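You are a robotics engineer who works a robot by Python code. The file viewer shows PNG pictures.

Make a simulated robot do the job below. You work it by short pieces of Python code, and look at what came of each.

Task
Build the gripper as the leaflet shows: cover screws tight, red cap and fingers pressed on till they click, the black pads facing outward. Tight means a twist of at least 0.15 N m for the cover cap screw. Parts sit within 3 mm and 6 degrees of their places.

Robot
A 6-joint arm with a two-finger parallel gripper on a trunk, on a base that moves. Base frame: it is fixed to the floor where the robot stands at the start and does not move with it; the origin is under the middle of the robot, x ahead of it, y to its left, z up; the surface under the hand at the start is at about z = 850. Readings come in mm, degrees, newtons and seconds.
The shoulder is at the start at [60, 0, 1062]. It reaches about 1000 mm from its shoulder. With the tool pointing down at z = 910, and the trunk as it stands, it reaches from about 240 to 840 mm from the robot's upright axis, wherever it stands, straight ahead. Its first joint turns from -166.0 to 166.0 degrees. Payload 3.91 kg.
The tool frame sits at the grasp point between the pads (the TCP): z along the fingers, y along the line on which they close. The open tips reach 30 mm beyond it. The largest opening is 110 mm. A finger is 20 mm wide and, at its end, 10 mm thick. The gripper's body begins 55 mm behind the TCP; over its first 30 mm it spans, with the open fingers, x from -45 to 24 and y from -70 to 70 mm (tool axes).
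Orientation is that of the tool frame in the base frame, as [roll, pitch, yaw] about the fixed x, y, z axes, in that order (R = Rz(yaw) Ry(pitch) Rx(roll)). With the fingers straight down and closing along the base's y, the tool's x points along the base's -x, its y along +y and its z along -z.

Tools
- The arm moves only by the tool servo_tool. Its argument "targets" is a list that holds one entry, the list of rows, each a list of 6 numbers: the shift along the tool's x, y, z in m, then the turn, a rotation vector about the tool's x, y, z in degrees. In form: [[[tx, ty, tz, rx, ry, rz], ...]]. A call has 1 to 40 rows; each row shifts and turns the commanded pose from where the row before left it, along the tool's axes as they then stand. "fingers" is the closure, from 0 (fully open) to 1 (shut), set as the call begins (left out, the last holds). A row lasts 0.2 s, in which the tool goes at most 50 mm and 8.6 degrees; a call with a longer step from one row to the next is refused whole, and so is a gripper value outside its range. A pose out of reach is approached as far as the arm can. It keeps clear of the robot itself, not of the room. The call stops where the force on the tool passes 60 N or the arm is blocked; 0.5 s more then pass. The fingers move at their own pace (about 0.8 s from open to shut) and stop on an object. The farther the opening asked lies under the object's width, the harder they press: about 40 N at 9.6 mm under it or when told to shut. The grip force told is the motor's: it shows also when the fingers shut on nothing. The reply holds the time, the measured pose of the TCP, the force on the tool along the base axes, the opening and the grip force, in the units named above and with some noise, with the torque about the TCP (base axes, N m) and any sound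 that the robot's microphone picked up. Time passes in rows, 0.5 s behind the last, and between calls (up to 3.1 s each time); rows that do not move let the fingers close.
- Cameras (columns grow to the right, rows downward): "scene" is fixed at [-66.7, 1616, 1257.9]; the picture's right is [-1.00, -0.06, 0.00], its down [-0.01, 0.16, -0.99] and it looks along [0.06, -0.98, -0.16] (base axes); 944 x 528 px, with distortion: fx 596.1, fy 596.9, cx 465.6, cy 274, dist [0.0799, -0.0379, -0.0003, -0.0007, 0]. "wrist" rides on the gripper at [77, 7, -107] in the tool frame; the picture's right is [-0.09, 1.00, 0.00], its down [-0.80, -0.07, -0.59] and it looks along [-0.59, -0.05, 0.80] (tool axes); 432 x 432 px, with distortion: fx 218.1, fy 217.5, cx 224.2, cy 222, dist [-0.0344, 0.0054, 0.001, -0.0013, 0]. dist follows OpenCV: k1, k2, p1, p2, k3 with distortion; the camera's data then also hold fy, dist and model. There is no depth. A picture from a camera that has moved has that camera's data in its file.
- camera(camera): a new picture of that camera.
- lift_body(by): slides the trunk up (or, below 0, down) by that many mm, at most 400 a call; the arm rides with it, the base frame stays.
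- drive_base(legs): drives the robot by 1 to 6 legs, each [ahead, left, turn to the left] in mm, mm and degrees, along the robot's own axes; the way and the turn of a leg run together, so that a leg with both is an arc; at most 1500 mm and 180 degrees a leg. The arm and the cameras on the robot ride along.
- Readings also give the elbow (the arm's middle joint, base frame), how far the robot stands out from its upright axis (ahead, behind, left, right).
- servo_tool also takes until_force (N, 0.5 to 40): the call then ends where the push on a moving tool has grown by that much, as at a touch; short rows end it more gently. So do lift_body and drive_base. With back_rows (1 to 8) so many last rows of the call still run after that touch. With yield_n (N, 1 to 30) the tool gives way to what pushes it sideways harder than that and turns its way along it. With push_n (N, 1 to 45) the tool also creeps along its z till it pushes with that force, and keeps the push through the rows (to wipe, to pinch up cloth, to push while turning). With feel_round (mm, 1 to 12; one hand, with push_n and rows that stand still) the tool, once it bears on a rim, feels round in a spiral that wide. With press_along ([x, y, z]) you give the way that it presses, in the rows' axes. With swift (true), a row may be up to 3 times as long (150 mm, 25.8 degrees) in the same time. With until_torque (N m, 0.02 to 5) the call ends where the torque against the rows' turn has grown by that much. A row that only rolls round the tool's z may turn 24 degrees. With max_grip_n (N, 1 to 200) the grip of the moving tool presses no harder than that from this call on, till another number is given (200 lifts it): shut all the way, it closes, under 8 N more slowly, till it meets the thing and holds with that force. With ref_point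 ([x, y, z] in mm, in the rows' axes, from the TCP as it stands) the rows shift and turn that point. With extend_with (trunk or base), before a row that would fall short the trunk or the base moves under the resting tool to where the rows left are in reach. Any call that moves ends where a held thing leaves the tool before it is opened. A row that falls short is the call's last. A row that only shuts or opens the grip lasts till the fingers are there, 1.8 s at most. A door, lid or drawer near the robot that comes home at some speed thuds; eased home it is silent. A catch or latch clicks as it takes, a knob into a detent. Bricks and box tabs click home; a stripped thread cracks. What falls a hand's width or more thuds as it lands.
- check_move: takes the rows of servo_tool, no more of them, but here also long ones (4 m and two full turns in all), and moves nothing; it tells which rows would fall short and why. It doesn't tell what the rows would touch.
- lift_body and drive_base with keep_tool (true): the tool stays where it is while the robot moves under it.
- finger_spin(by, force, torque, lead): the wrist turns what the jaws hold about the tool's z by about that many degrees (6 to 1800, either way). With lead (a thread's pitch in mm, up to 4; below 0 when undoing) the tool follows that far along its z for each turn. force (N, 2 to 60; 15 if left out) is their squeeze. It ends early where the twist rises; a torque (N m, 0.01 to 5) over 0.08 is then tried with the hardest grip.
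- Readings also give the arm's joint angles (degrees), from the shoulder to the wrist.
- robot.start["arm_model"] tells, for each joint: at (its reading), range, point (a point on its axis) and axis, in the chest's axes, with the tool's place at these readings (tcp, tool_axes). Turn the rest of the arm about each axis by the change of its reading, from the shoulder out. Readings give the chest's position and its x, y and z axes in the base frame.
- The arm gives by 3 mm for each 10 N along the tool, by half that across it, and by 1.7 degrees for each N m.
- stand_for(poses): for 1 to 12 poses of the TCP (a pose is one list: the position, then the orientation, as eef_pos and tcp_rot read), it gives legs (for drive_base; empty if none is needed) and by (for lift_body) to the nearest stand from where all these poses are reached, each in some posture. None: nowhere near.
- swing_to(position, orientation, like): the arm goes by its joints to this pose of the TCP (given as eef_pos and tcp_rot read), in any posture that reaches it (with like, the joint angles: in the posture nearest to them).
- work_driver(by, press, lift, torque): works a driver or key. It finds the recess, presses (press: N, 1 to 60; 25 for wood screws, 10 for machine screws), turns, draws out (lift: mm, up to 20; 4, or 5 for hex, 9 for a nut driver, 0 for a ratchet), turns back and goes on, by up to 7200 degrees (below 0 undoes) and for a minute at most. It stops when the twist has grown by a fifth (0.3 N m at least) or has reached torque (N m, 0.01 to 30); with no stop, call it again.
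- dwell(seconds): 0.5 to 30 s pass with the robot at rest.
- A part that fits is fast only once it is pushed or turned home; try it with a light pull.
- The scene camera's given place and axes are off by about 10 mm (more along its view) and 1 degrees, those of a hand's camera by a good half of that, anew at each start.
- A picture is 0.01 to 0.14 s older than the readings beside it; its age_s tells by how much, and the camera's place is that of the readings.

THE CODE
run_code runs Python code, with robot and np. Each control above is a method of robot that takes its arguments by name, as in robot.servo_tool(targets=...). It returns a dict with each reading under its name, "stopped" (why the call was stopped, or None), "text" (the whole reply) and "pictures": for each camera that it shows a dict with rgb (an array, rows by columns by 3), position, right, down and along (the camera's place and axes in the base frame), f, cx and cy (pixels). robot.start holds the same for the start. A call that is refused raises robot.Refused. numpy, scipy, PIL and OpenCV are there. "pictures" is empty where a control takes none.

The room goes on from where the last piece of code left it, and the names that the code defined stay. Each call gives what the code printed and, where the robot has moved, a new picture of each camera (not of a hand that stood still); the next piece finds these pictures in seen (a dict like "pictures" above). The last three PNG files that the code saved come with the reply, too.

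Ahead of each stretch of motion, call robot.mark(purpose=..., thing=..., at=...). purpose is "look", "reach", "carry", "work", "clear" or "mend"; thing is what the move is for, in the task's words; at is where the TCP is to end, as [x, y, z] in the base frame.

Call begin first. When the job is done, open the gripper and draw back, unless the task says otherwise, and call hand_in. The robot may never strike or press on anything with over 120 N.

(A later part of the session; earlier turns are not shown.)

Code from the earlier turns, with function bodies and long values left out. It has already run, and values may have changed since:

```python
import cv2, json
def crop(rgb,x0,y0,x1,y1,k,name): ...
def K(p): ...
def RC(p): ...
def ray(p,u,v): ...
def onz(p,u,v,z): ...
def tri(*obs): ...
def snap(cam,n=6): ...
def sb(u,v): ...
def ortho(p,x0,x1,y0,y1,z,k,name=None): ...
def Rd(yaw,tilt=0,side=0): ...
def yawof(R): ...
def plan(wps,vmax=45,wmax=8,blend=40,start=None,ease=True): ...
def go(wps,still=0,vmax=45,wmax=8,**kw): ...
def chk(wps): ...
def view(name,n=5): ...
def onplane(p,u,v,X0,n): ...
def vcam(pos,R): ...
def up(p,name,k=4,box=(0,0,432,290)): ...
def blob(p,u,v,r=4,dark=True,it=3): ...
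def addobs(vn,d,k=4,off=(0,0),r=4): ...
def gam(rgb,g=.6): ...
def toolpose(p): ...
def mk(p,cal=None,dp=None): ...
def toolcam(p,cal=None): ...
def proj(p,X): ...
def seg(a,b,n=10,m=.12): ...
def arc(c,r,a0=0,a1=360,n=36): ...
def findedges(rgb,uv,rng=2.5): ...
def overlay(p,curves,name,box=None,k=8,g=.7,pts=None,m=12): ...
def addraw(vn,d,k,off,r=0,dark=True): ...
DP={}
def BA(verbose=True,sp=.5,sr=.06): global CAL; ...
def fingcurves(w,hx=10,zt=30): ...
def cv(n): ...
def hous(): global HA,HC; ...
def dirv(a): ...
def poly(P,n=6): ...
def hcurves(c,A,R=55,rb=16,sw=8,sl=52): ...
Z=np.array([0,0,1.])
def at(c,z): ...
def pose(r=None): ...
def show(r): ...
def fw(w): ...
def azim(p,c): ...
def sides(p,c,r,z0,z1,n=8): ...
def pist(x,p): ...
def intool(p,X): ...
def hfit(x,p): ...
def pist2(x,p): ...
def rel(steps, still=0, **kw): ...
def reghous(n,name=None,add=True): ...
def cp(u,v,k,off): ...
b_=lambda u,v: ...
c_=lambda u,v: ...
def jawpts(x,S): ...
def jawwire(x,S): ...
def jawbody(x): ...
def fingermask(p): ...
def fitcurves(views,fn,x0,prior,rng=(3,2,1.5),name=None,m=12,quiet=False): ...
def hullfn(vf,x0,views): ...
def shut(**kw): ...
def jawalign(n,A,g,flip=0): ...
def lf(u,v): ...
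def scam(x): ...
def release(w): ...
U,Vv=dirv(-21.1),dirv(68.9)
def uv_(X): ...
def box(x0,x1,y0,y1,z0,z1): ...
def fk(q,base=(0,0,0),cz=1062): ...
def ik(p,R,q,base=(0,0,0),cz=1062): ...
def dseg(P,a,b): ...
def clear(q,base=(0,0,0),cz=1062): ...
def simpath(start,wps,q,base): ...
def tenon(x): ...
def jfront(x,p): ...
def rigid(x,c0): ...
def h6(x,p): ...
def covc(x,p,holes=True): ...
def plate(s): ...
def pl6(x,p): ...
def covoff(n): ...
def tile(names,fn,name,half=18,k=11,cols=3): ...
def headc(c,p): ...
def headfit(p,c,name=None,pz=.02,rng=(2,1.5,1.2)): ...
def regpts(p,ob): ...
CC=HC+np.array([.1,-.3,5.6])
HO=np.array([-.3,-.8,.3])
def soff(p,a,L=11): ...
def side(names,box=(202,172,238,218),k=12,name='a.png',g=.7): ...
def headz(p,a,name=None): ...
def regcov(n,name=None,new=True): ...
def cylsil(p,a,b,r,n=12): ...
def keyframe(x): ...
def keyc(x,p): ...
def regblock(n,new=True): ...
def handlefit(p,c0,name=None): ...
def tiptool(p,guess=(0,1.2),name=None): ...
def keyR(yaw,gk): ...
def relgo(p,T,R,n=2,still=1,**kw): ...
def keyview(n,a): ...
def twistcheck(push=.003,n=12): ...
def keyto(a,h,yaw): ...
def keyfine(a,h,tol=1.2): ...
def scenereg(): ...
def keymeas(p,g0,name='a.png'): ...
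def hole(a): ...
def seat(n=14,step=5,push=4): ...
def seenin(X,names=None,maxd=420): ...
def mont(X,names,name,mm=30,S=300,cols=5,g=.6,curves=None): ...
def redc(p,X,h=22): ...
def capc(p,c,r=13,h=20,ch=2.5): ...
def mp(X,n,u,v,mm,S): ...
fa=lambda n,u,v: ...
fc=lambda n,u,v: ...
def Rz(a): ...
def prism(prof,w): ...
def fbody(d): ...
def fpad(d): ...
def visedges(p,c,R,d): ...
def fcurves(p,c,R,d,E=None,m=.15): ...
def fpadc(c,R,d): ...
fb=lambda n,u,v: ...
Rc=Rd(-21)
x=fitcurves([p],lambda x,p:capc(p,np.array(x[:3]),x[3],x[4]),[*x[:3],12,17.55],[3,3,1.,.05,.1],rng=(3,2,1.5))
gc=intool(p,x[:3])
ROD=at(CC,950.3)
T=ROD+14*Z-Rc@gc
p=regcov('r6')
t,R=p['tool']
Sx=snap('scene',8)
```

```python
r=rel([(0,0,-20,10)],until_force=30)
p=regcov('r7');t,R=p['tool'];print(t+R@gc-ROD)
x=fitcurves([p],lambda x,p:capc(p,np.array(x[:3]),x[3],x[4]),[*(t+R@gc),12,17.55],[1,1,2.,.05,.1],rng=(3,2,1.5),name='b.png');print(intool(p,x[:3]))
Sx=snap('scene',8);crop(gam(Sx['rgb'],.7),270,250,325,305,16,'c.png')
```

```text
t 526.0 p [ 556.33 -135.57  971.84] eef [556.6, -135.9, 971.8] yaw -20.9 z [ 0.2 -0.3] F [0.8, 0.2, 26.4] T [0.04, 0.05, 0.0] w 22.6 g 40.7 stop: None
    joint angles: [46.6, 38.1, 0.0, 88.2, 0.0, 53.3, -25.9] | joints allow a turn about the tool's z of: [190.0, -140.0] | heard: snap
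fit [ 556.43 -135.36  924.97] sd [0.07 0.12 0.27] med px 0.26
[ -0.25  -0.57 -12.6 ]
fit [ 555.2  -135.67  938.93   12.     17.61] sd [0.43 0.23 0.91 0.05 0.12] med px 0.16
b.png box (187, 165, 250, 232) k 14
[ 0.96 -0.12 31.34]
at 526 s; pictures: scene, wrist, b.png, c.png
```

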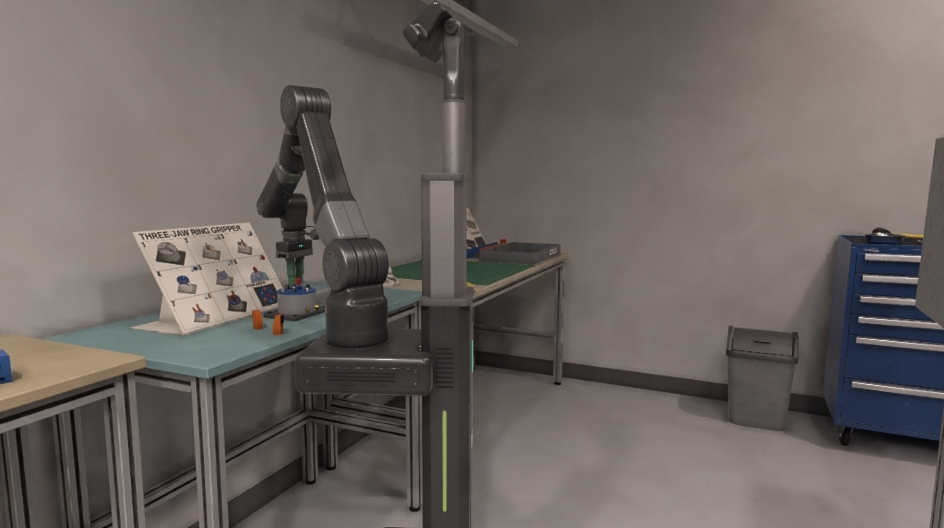

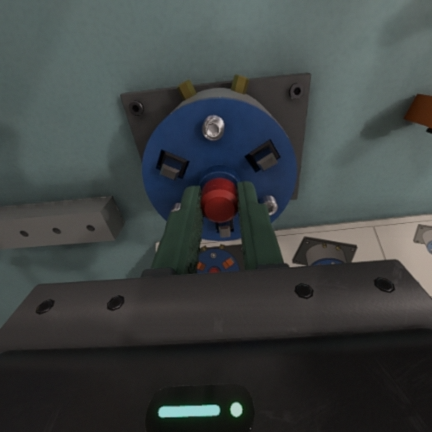

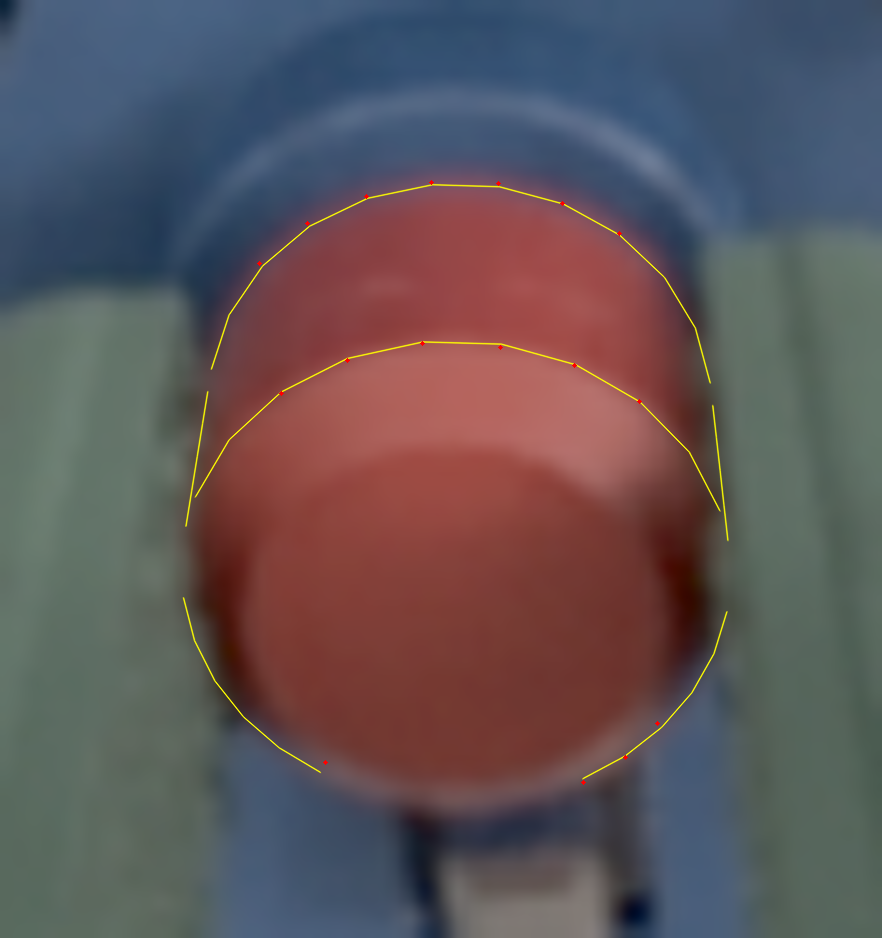

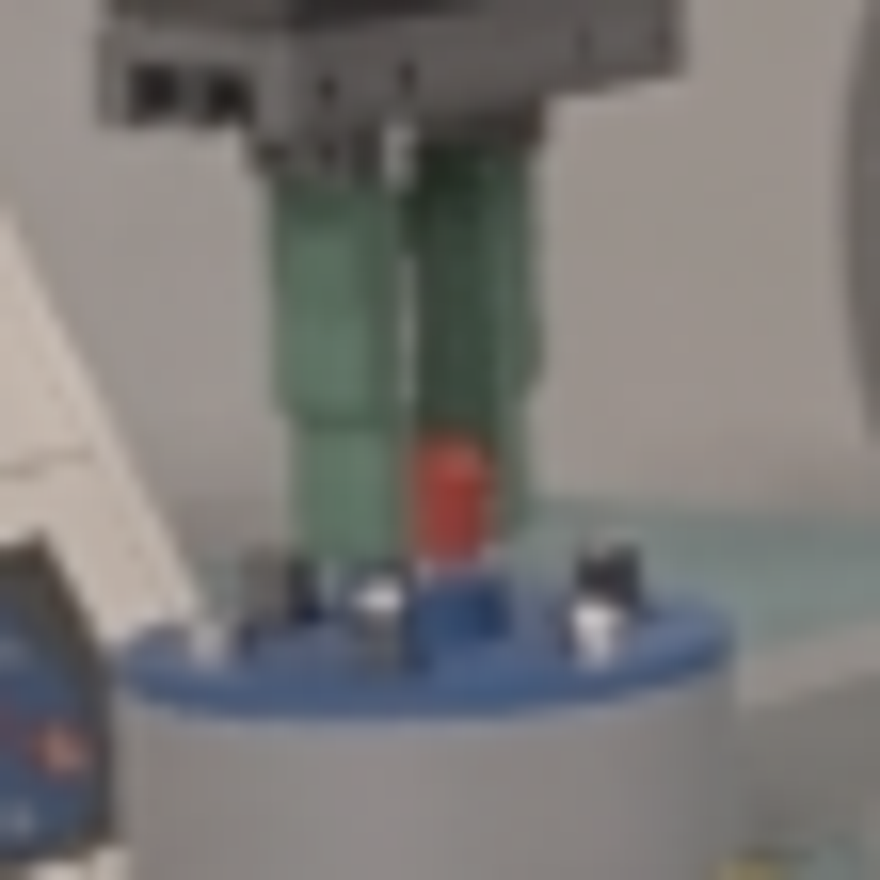

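```python
r=rel([(0,0,10.5,5)],still=3)
p=regcov('r8');t,R=p['tool'];print(t+R@gc-ROD)
side(['r7','r8'],box=(150,120,290,250),k=5,name='a.png')
```

```text
t 527.7 p [ 556.38 -135.65  971.9 ] eef [556.7, -135.9, 971.9] yaw -20.9 z [ 0.1 -0.2] F [1.7, -2.4, 4.2] T [-0.1, -0.01, 0.01] w 22.6 g 40.0 stop: None
    mean force: [1.71, -1.8, 4.19] | joint angles: [46.6, 37.9, 0.0, 88.4, 0.0, 53.3, -25.9] | joints allow a turn about the tool's z of: [190.0, -140.0]
fit [ 556.36 -136.24  923.12] sd [0.06 0.05 0.11] med px 0.12
[ -0.17   0.28 -10.7 ]
at 528 s; pictures: scene, wrist, a.png
```

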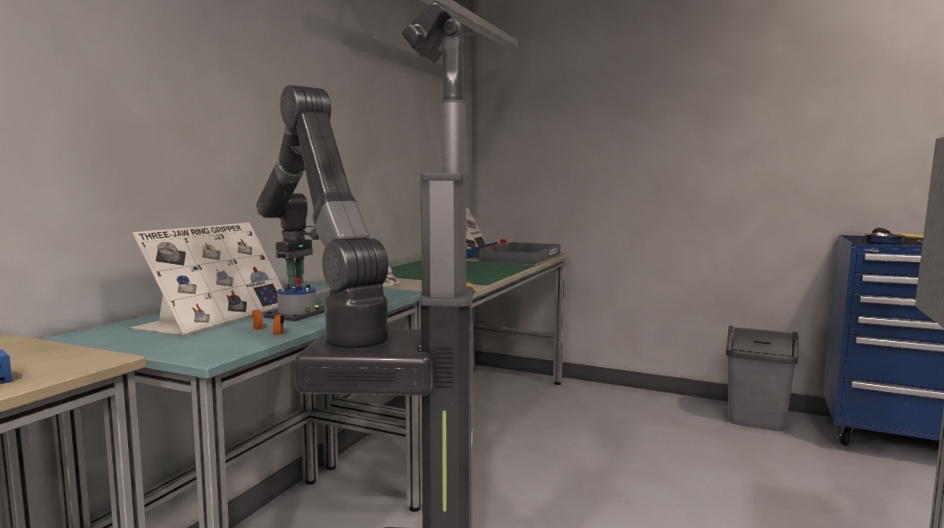

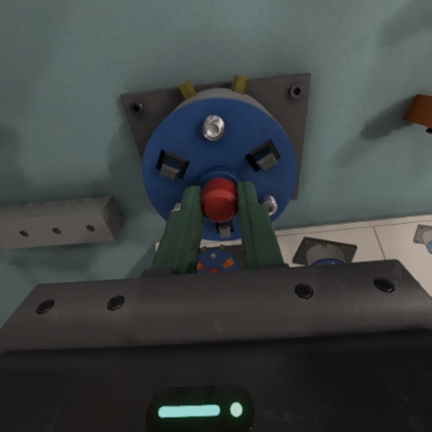

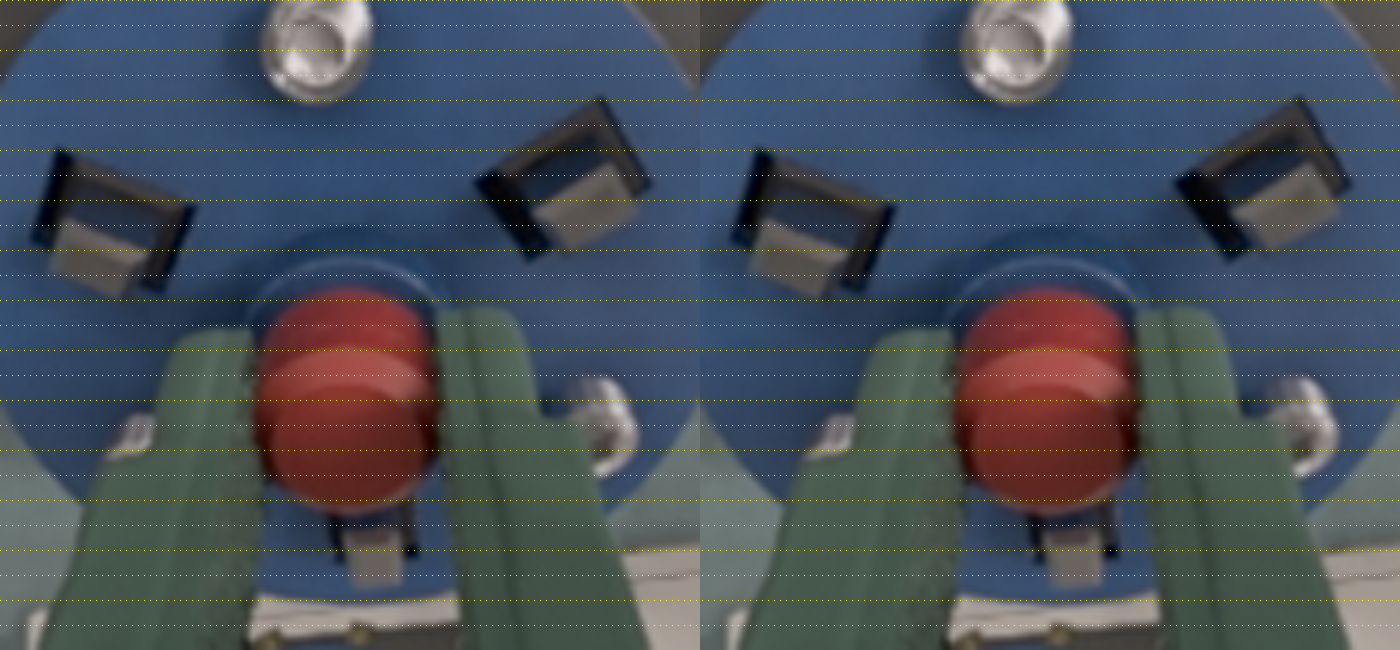

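```python
r=rel([(.2,-.2,4.5,3)],still=3)
p=regcov('r9');t,R=p['tool'];print(t+R@gc-ROD)
side(['r8','r9'],box=(150,120,290,250),k=5,name='a.png')
```

```text
t 529.0 p [ 555.23 -136.9   975.02] eef [554.9, -135.2, 974.9] yaw -21.1 z [ 0.2 -0.2] F [1.7, -1.0, -0.9] T [-0.07, -0.06, -0.01] w 22.6 g 39.6 stop: None
    mean force: [2.99, -2.16, -1.52] | joint angles: [46.7, 37.5, 0.0, 88.3, 0.0, 53.8, -26.0] | joints allow a turn about the tool's z of: [190.0, -140.0] | heard: pop
fit [ 555.62 -136.15  926.45] sd [0.09 0.11 0.24] med px 0.29
[ -0.57  -1.06 -10.9 ]
at 529 s; pictures: scene, wrist, a.png
```

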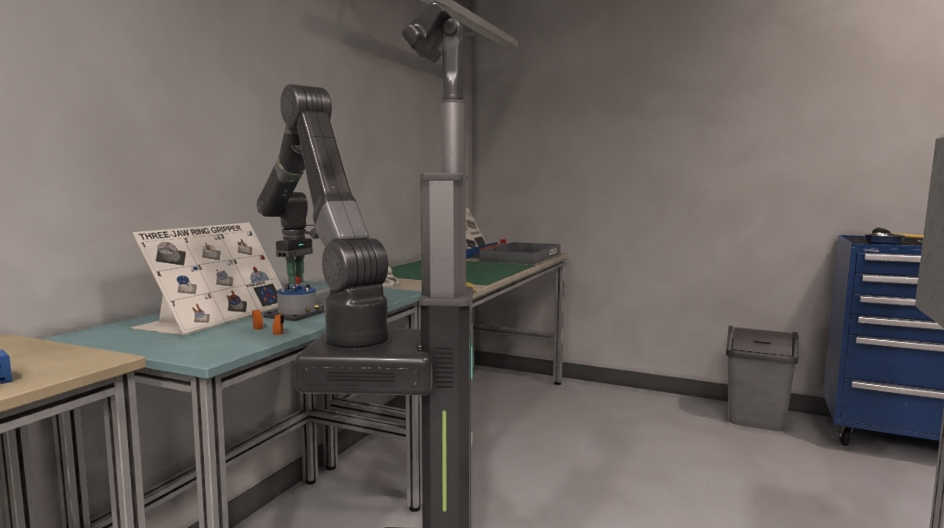

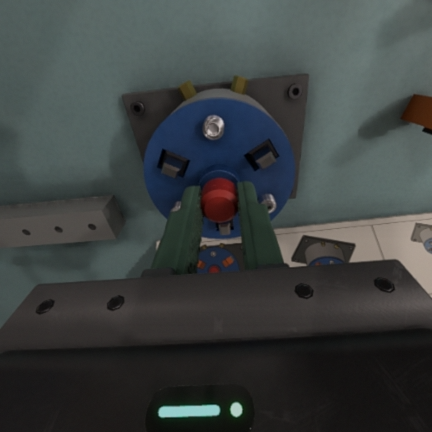

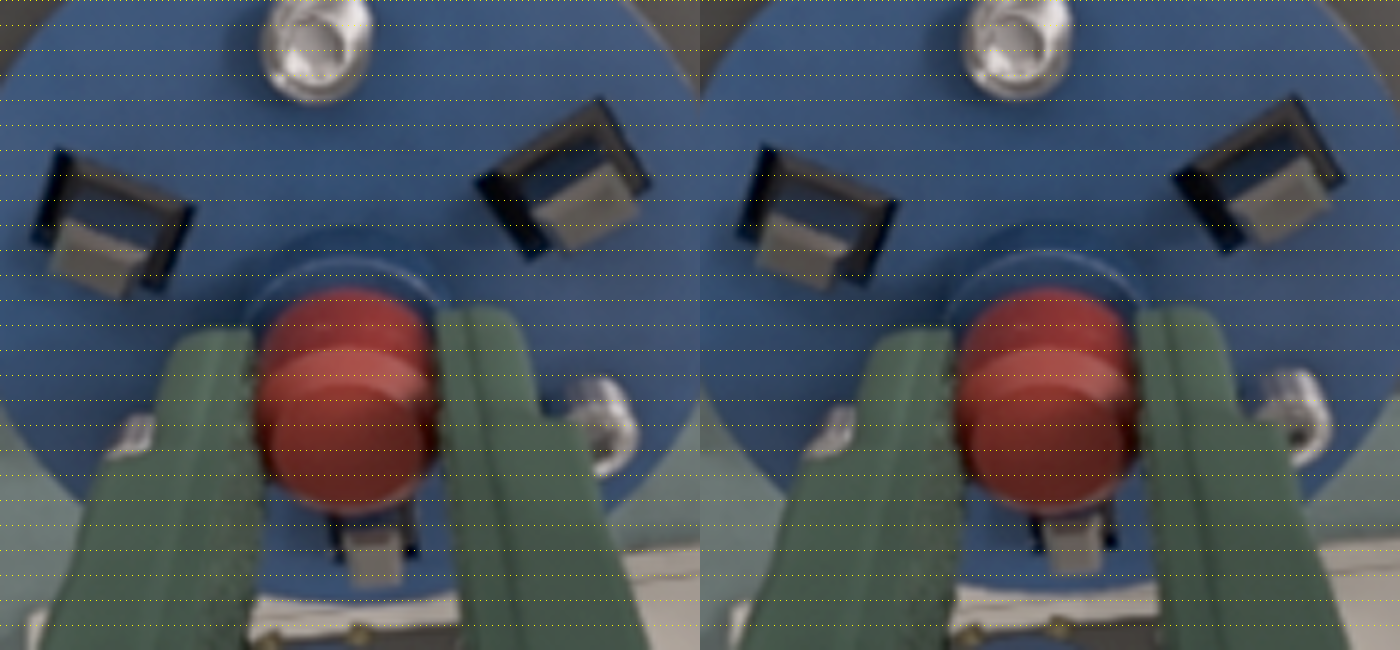

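```python
robot.mark(purpose='mend',thing='red cap',at=[556.,-136.,987.])
r=rel([(.5,-.3,1,1),(0,0,11,8)],until_force=4,still=3)
p=regcov('r10');t,R=p['tool'];print(t+R@gc-ROD)
side(['r5','r10'],box=(150,120,290,250),k=5,name='a.png')
Sx=snap('scene',8);crop(gam(Sx['rgb'],.7),270,250,325,305,16,'c.png')
```

```text
t 531.6 p [ 556.07 -135.39  988.68] eef [556.7, -134.1, 987.7] yaw -21.2 z [ 0. -0.] F [0.8, 0.1, -0.2] T [-0.01, -0.01, -0.03] w 22.6 g 40.7 stop: None
    mean force: [-0.15, 0.39, 0.1] | joint angles: [46.6, 36.5, 0.0, 87.6, 0.0, 55.7, -25.9] | joints allow a turn about the tool's z of: [190.0, -140.0]
fit [ 556.56 -136.59  924.24] sd [0.07 0.07 0.14] med px 0.13
[-0.74  0.99  4.96]
at 532 s; pictures: scene, wrist, a.png, c.png
```

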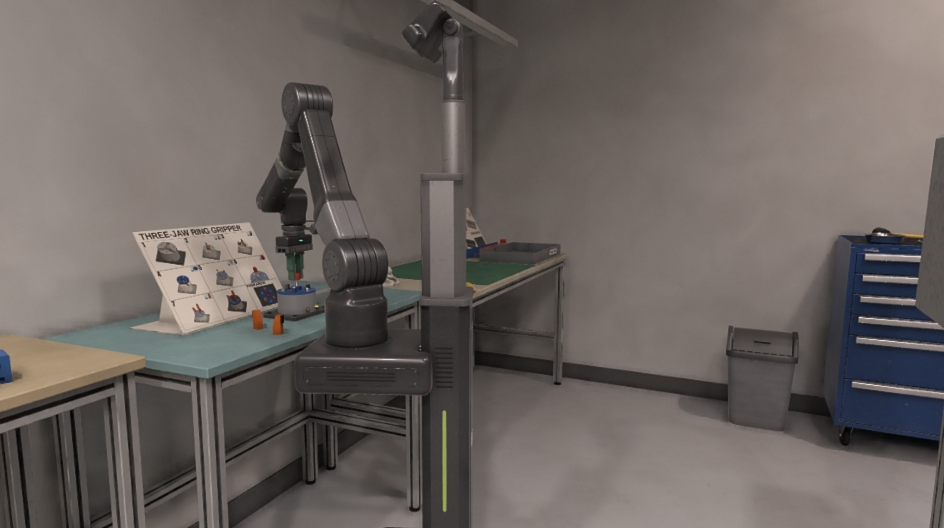

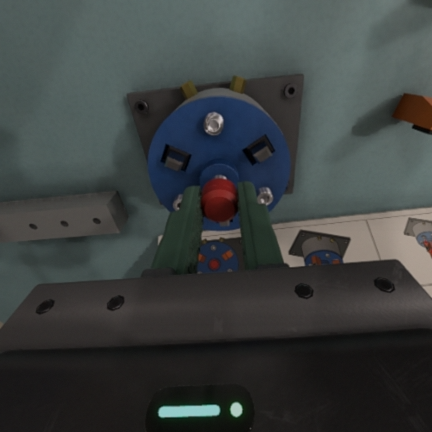

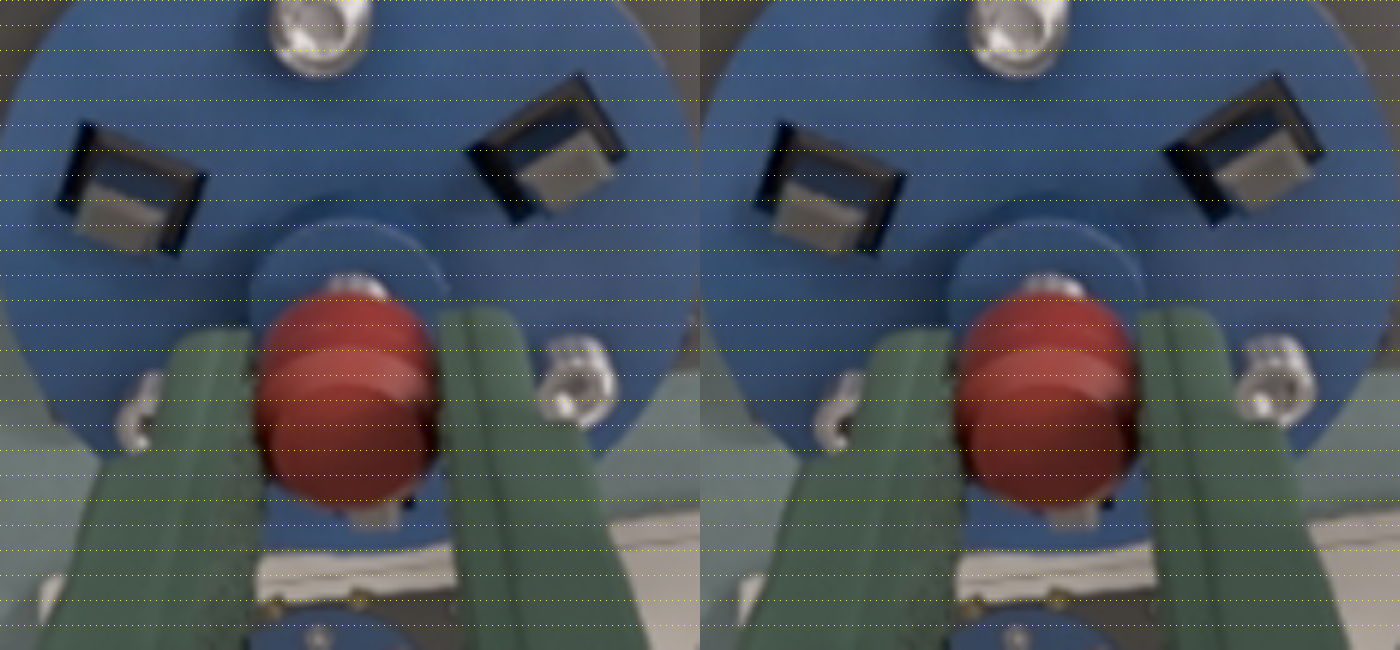

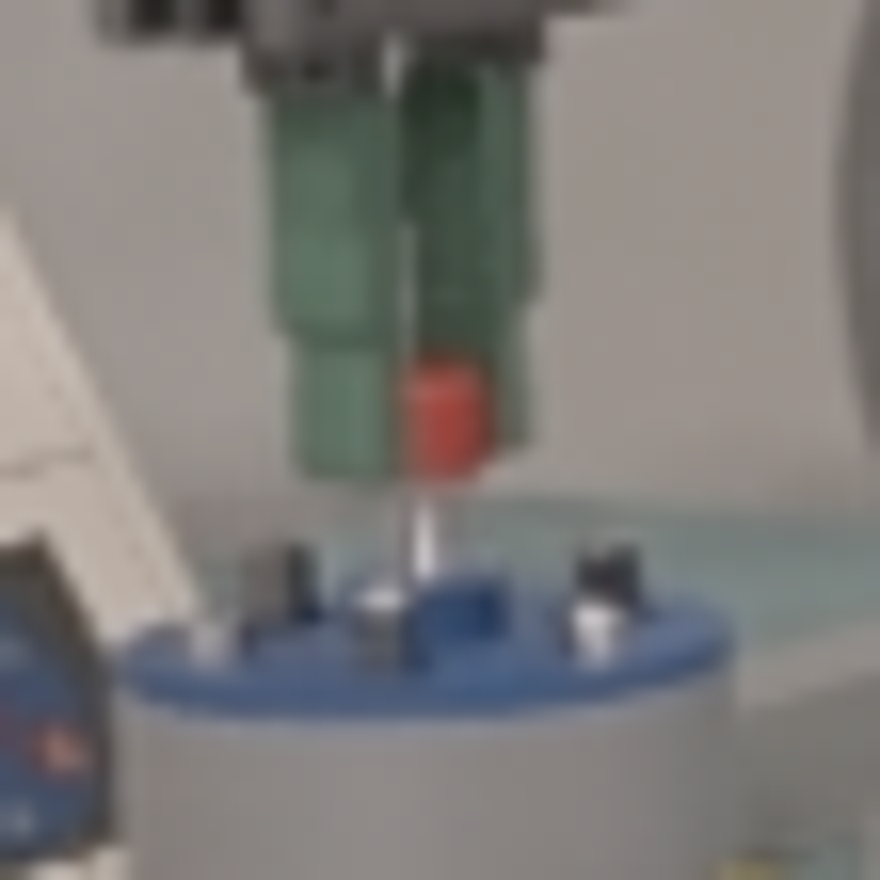

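```python
robot.mark(purpose='work',thing='red cap',at=[556.3,-135.6,971.8])
r=rel([(.55,-.65,-2,2),(0,0,-8,4),(0,0,-24,12)],until_force=35)
print(r['text'])
view('r11');side(['r7','r11'],box=(150,120,290,250),k=5,name='a.png')
```

```text
t 535.5 p [ 555.49 -137.18  967.65] eef [556.2, -135.2, 967.8] yaw -21.1 z [ 0.3 -0.2] F [-0.6, 2.0, 32.3] T [0.18, 0.04, -0.06] w 22.7 g 39.9 stop: None
    joint angles: [46.7, 38.7, 0.0, 88.1, 0.1, 52.8, -26.0] | joints allow a turn about the tool's z of: [190.0, -140.0] | heard: snap
t: 535.5
eef_pos: [556.2, -135.2, 967.8]
tcp_rot: [-179.9, 0.4, 158.9]
ft_force: [-0.6, 2.0, 32.3]
wrist_torque: [0.18, 0.04, -0.06]
width: 22.7
finger_force: 39.9
joint angles: [46.7, 38.7, 0.0, 88.1, 0.1, 52.8, -26.0]
elbow: [425.9, 99.0, 1428.3]
joints allow a turn about the tool's z of: [190.0, -140.0]
trunk travel left (down, up): [-477.0, 63.0]
robot x, y, heading: [213.0, 266.8, -0.5]
stands out: [453.0, 280.0, 280.0, 461.0]
chest position: [210.1, 267.6, 1061.4]
chest axes: [[1.0, -0.0063, 0.0006], [0.0063, 1.0, -0.0004], [-0.0006, 0.0004, 1.0]]
heard: snap
at 536 s; pictures: scene, wrist, a.png
```

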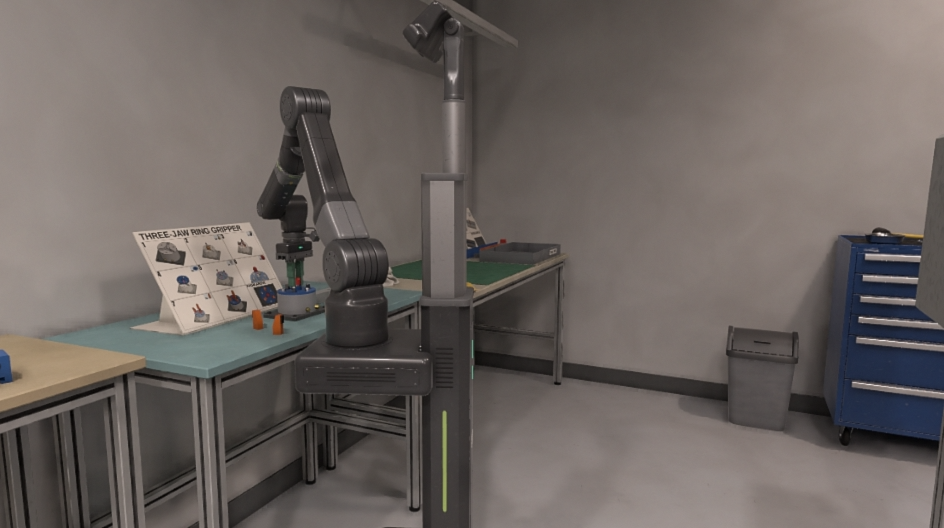

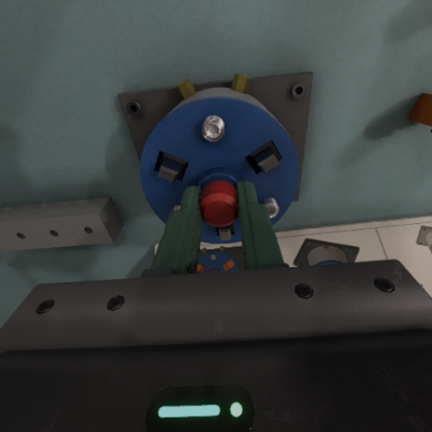

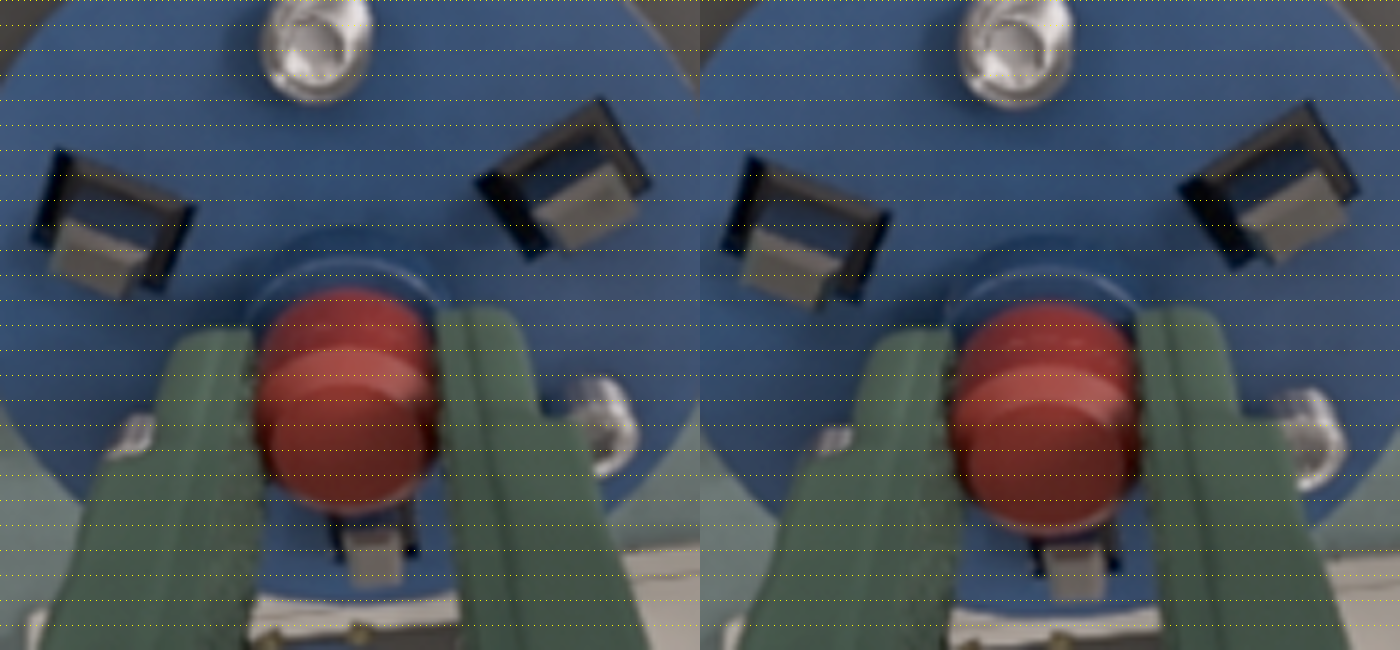

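```python
Sx=snap('scene',12);SV={'r11':Sx};crop(gam(Sx['rgb'],.7),270,250,325,305,16,'c.png')
def regcov(n,name=None,new=True,quiet=False):
    if new: view(n)
    DP.pop(n,None);p=cv(n)
    def fn(x,p):
        c=np.array(x[:3]);a0=azim(p,c)
        return [arc(c,56,a0+65,a0+295,50),arc(c-5.6*Z,56,a0-40,a0+40,14) if np.linalg.norm((p['position']-c)[:2])>56 else arc(c,56,a0-50,a0+50,18)]
    x=fitcurves([p],fn,CC+HO,[3,3,2],rng=(2.9,2,1.5,1.5),name=name,quiet=quiet);DP[n]=np.r_[CC-x[:3],0,0,0];return cv(n)
def capc2(p,c,r2=9.3,h2=18):
    a=azim(p,c);return [arc(c,12,a-60,a+60,12),arc(c+15.05*Z,12,a-60,a+60,12),arc(c+h2*Z,r2,a-110,a+110,20)]
for n in ['r5','r6','r7','r8','r9','r10','r11']:
    p=regcov(n,new=False,quiet=True);t,R=p['tool'];g0=gc-[0,0,4*(n=='r11')]
    x=fitcurves([p],lambda x,p:capc2(p,np.array(x[:3])),t+R@g0,[1,1,3.],rng=(2,1.5),quiet=True,name='b.png' if n=='r11' else None);print(n,'tool',t-ROD,'cap',x-ROD,'in tool',intool(p,x))
```

```text
r5 tool [-0.67  1.05 37.38] cap [-3.29  1.99 10.38] in tool [ 2.84 -0.02 27.  ]
r6 tool [-0.55  0.44 29.72] cap [-3.95  2.02  4.55] in tool [ 3.78  0.25 25.17]
r7 tool [-0.    0.62 21.86] cap [-2.78  1.66 -4.79] in tool [ 3.11  0.07 26.63]
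r8 tool [ 0.02  0.6  21.89] cap [-3.37  2.09 -3.32] in tool [ 3.79  0.26 25.19]
r9 tool [-0.42  0.9  25.45] cap [-3.66  2.3  -0.08] in tool [ 3.63  0.21 25.52]
r10 tool [-0.49  1.2  37.54] cap [-2.79  1.87  9.77] in tool [ 2.42 -0.19 27.77]
b.png box (188, 168, 250, 231) k 14
r11 tool [ 0.62  0.15 17.29] cap [-2.95  1.72 -3.62] in tool [ 4.01  0.22 20.88]
at 536 s; pictures: c.png, b.png
```

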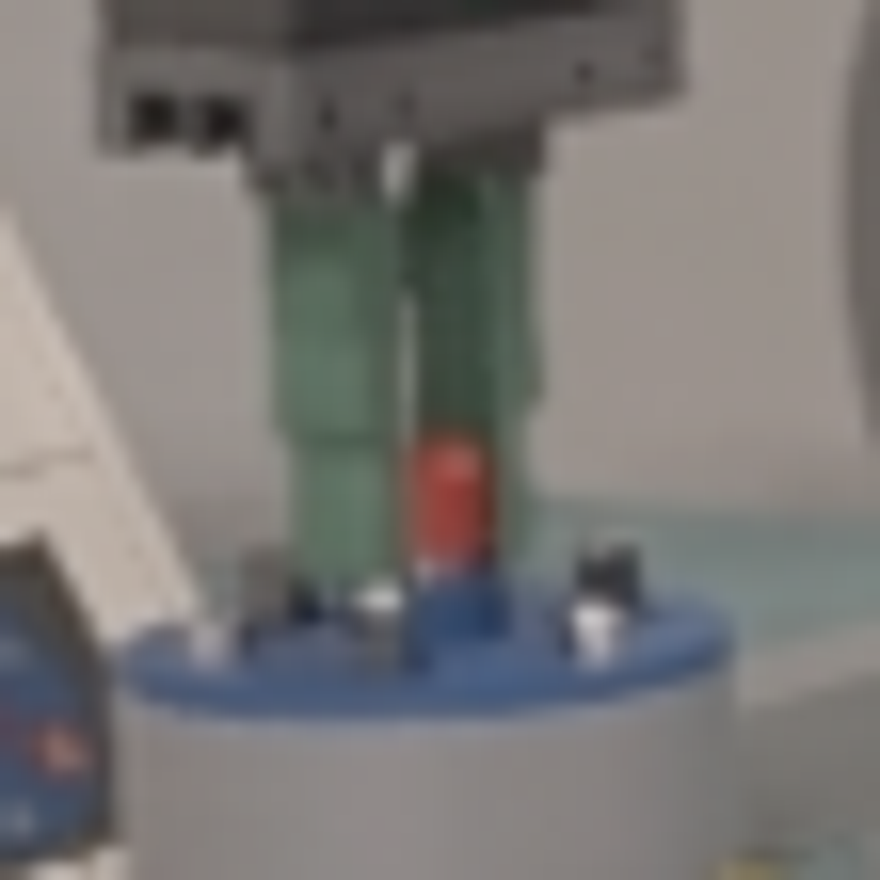

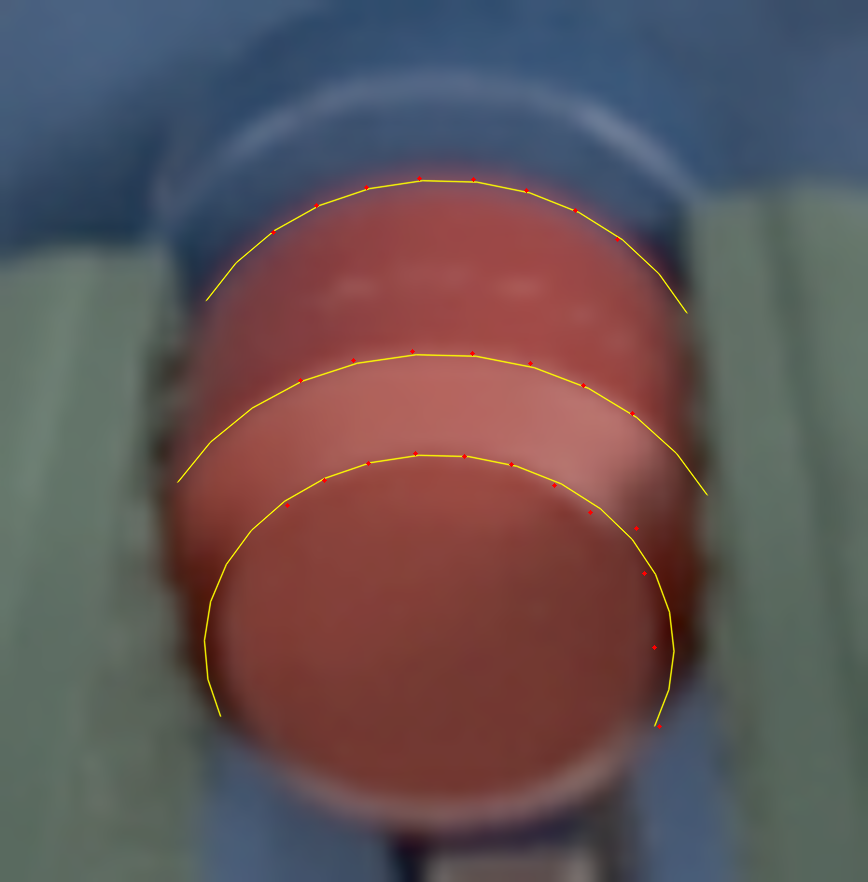

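```python
r=rel([(0,0,13.5,5)],still=3)
view('r12');side(['r11','r12'],box=(150,120,290,250),k=5,name='a.png')
```

```text
t 537.2 p [ 555.94 -135.81  968.27] eef [557.7, -135.6, 968.0] yaw -21.1 z [0.2 0.2] F [1.8, 2.3, -1.6] T [0.17, -0.08, 0.01] w 22.6 g 40.3 stop: None
    mean force: [1.57, 2.86, -1.5] | joint angles: [46.8, 38.6, 0.0, 88.0, 0.4, 53.4, -26.3] | joints allow a turn about the tool's z of: [190.0, -140.0]
at 537 s; pictures: scene, wrist, a.png
```

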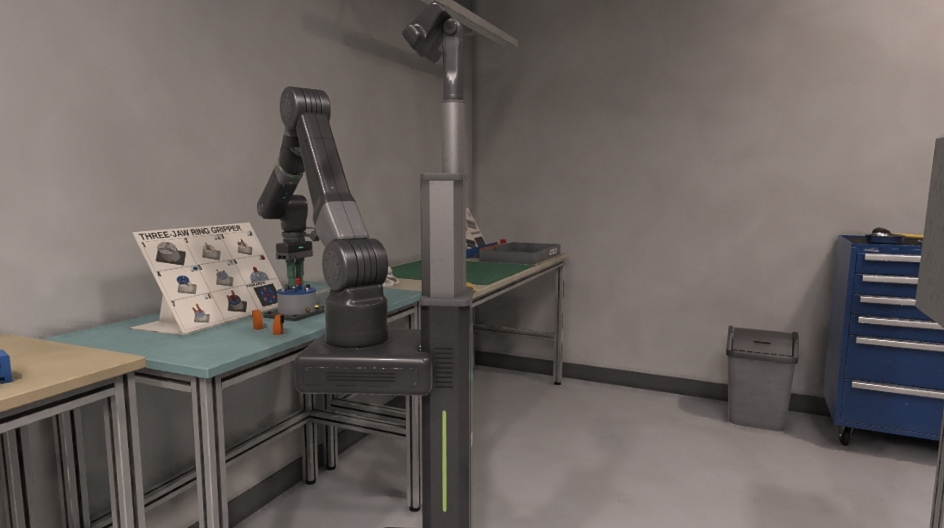

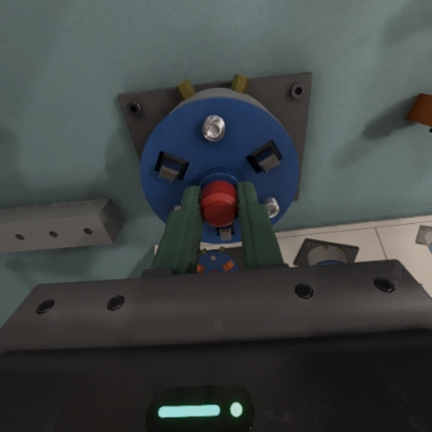

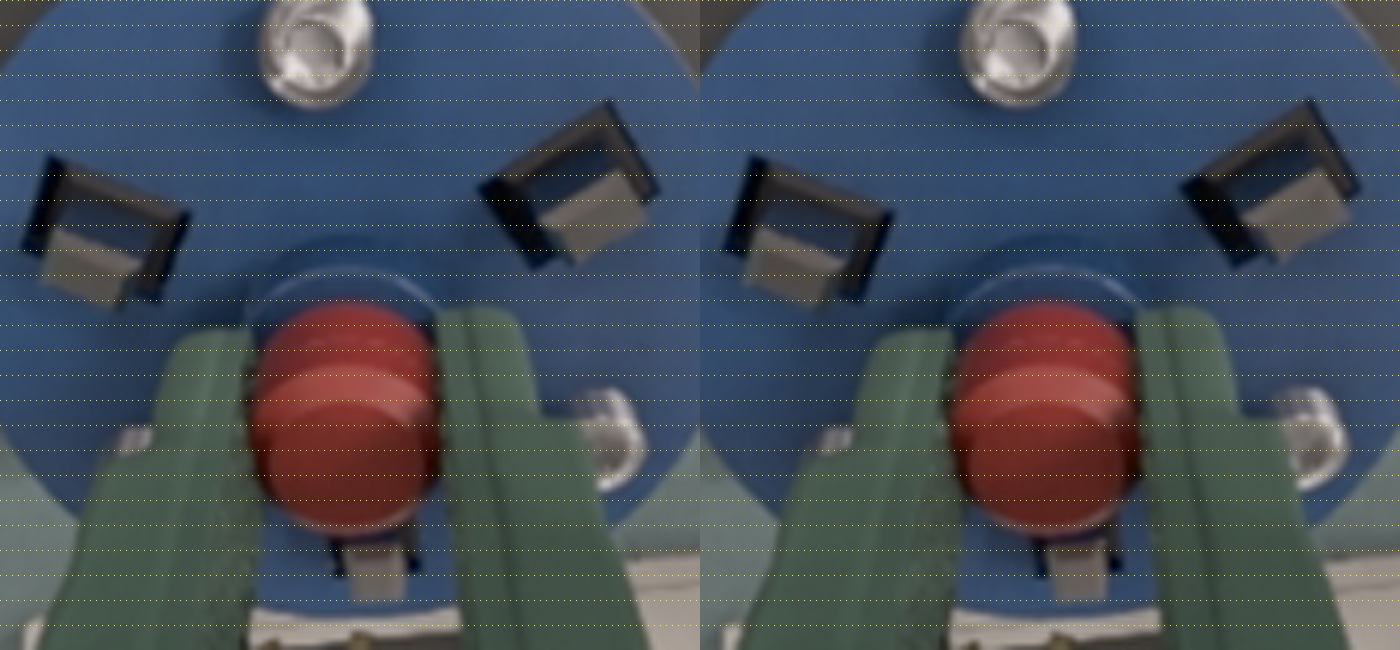

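```python
r=rel([(.25,.45,1.1,2)],still=3)
view('r13');side(['r12','r13'],box=(150,120,290,250),k=5,name='a.png')
for n in ['r11','r12','r13']:
    p=regcov(n,new=False,quiet=True);t,R=p['tool'];print(n,t-ROD)
```

```text
t 538.3 p [ 555.99 -135.11  968.  ] eef [556.5, -134.4, 969.7] yaw -21.0 z [ 0.2 -0.1] F [0.9, -0.7, -3.5] T [-0.06, -0.06, 0.02] w 22.6 g 39.7 stop: None
    mean force: [0.39, -1.06, -3.54] | joint angles: [46.6, 38.3, 0.0, 88.5, 0.0, 52.9, -25.9] | joints allow a turn about the tool's z of: [190.0, -140.0]
r11 [ 0.62  0.15 17.29]
Traceback (most recent call last):
  File "code121", line 4, in <module>
    p=regcov(n,new=False,quiet=True);t,R=p['tool'];print(n,t-ROD)
  File "code119", line 9, in regcov
    x=fitcurves([p],fn,CC+HO,[3,3,2],rng=(2.9,2,1.5,1.5),name=name,quiet=quiet);DP[n]=np.r_[CC-x[:3],0,0,0];return cv(n)
  File "code23", line 29, in fitcurves
    s=least_squares(f,x,loss='cauchy',f_scale=1.5 if r<3 else 3);x=s.x
  File "code23", line 28, in f
    def f(x): return np.concatenate([((proj(p,c)-e)*n).sum(1)*ok/.3 for p,Ep in zip(views,E) for c,(e,n,ok) in zip(fn(x,p),Ep)]+[(x-x0)/prior])
                                       ~~~~~~~~~^~
ValueError: operands could not be broadcast together with shapes (18,2) (14,2)
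at 538 s; pictures: scene, wrist, a.png
```

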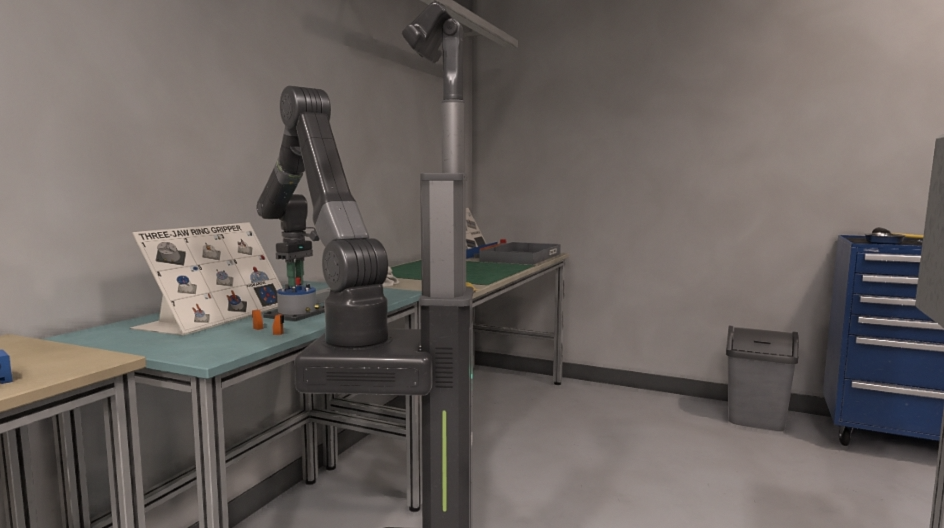

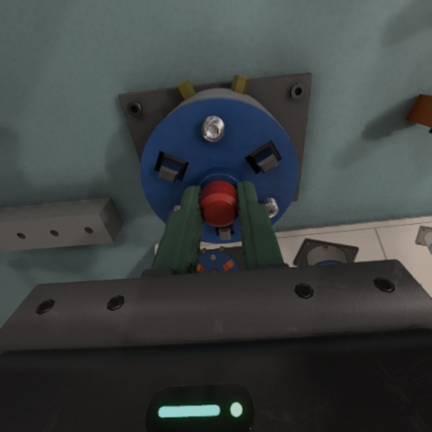

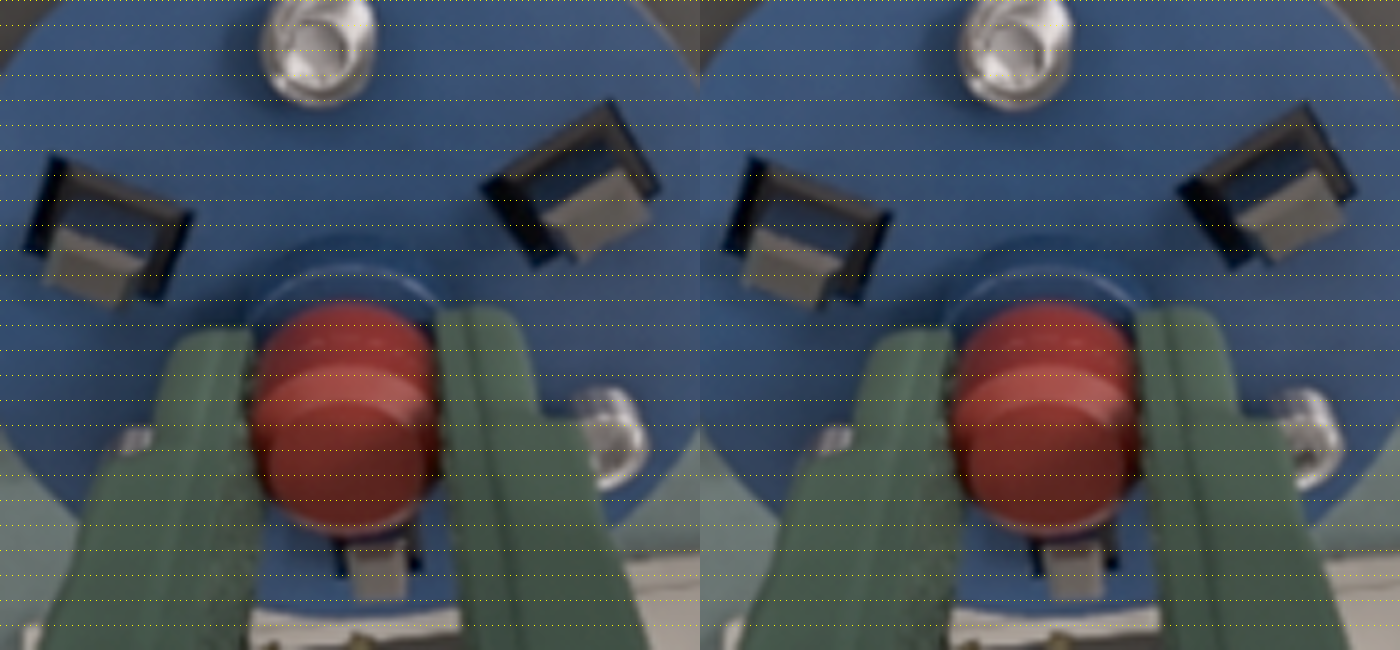

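```python
def regcov(n,name=None,new=True,quiet=False):
    if new: view(n)
    DP.pop(n,None);p=cv(n);out=np.linalg.norm((p['position']-CC)[:2])>58
    def fn(x,p):
        c=np.array(x[:3]);a0=azim(p,CC)
        return [arc(c,56,a0+65,a0+295,60),arc(c-5.6*Z,56,a0-40,a0+40,14) if out else arc(c,56,a0-50,a0+50,18)]
    best=None
    for rng in((6,3,2,1.5),(2.9,2,1.5,1.5)):
        x=fitcurves([p],fn,CC+HO,[3,3,2],rng=rng,quiet=True)
        # score: blue inside, not blue outside
        a=p['rgb'].astype(np.float32);bl=(a[...,2]-a[...,0])/(a.sum(2)+10);M=fingermask(p)
        def smp(r):
            u=proj(p,arc(x,r,0,360,120)).astype(np.float32);i=np.clip(u.round().astype(int),0,431);return cv2.remap(bl,u[None,:,0],u[None,:,1],cv2.INTER_LINEAR)[0]*~M[i[:,1],i[:,0]]
        sc=(smp(55.2)-smp(56.8)).sum()
        if best is None or sc>best[0]: best=(sc,x)
    x=fitcurves([p],fn,best[1],[3,3,2],rng=(1.5,),name=name,quiet=quiet);DP[n]=np.r_[CC-x[:3],0,0,0];return cv(n)
def rect(c,a,L,W,n=6,m=.15):
    P=[c+Rz(a)@[sx*L/2,sy*W/2,0] for sx,sy in((1,1),(-1,1),(-1,-1),(1,-1))];return [seg(P[i],P[(i+1)%4],n,m) for i in range(4)]
PA=[HA,HA+120,HA+240];POST={}
for n in ['r4','r5','r6','r8','r10','r13','x8','x10']: regcov(n,new=False,quiet=True)
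for i,(a,ns) in enumerate(zip(PA,(['x8','x10','r8','r13','r6'],['r4','r5','r8','r10','r13'],['r4','r5','r8','r10','r13']))):
    if i==0: ns=['r8','r13','r6','x5','x2']
    f=lambda x,p:rect(at(CC,x[3])+x[0]*dirv(a)+x[1]*dirv(a+90),a+x[2],x[4],x[5])
    x=fitcurves([cv(n) for n in ns],f,[36,0,0,939.5,12,8],[2,2,3,.4,.5,.5],rng=(2.5,2,1.5));POST[i]=x
    mont(at(CC,935)+36*dirv(a),ns,'abc'[i]+'.png',mm=18,S=300,curves=lambda p:f(x,p)+rect(CC+36*dirv(a),a,18,14))
```

```text
fit [ 36.37   0.65   0.53 938.75  12.3    8.12] sd [0.09 0.05 0.93 0.11 0.14 0.09] med px 0.17
fit [ 37.55   1.57  -0.74 939.39  11.04   7.59] sd [0.04 0.16 0.59 0.39 0.07 0.07] med px 0.12
fit [ 35.36  -1.96   0.45 939.45  11.19   7.64] sd [0.04 0.18 0.58 0.37 0.07 0.07] med px 0.12
at 538 s; pictures: a.png, b.png, c.png
```

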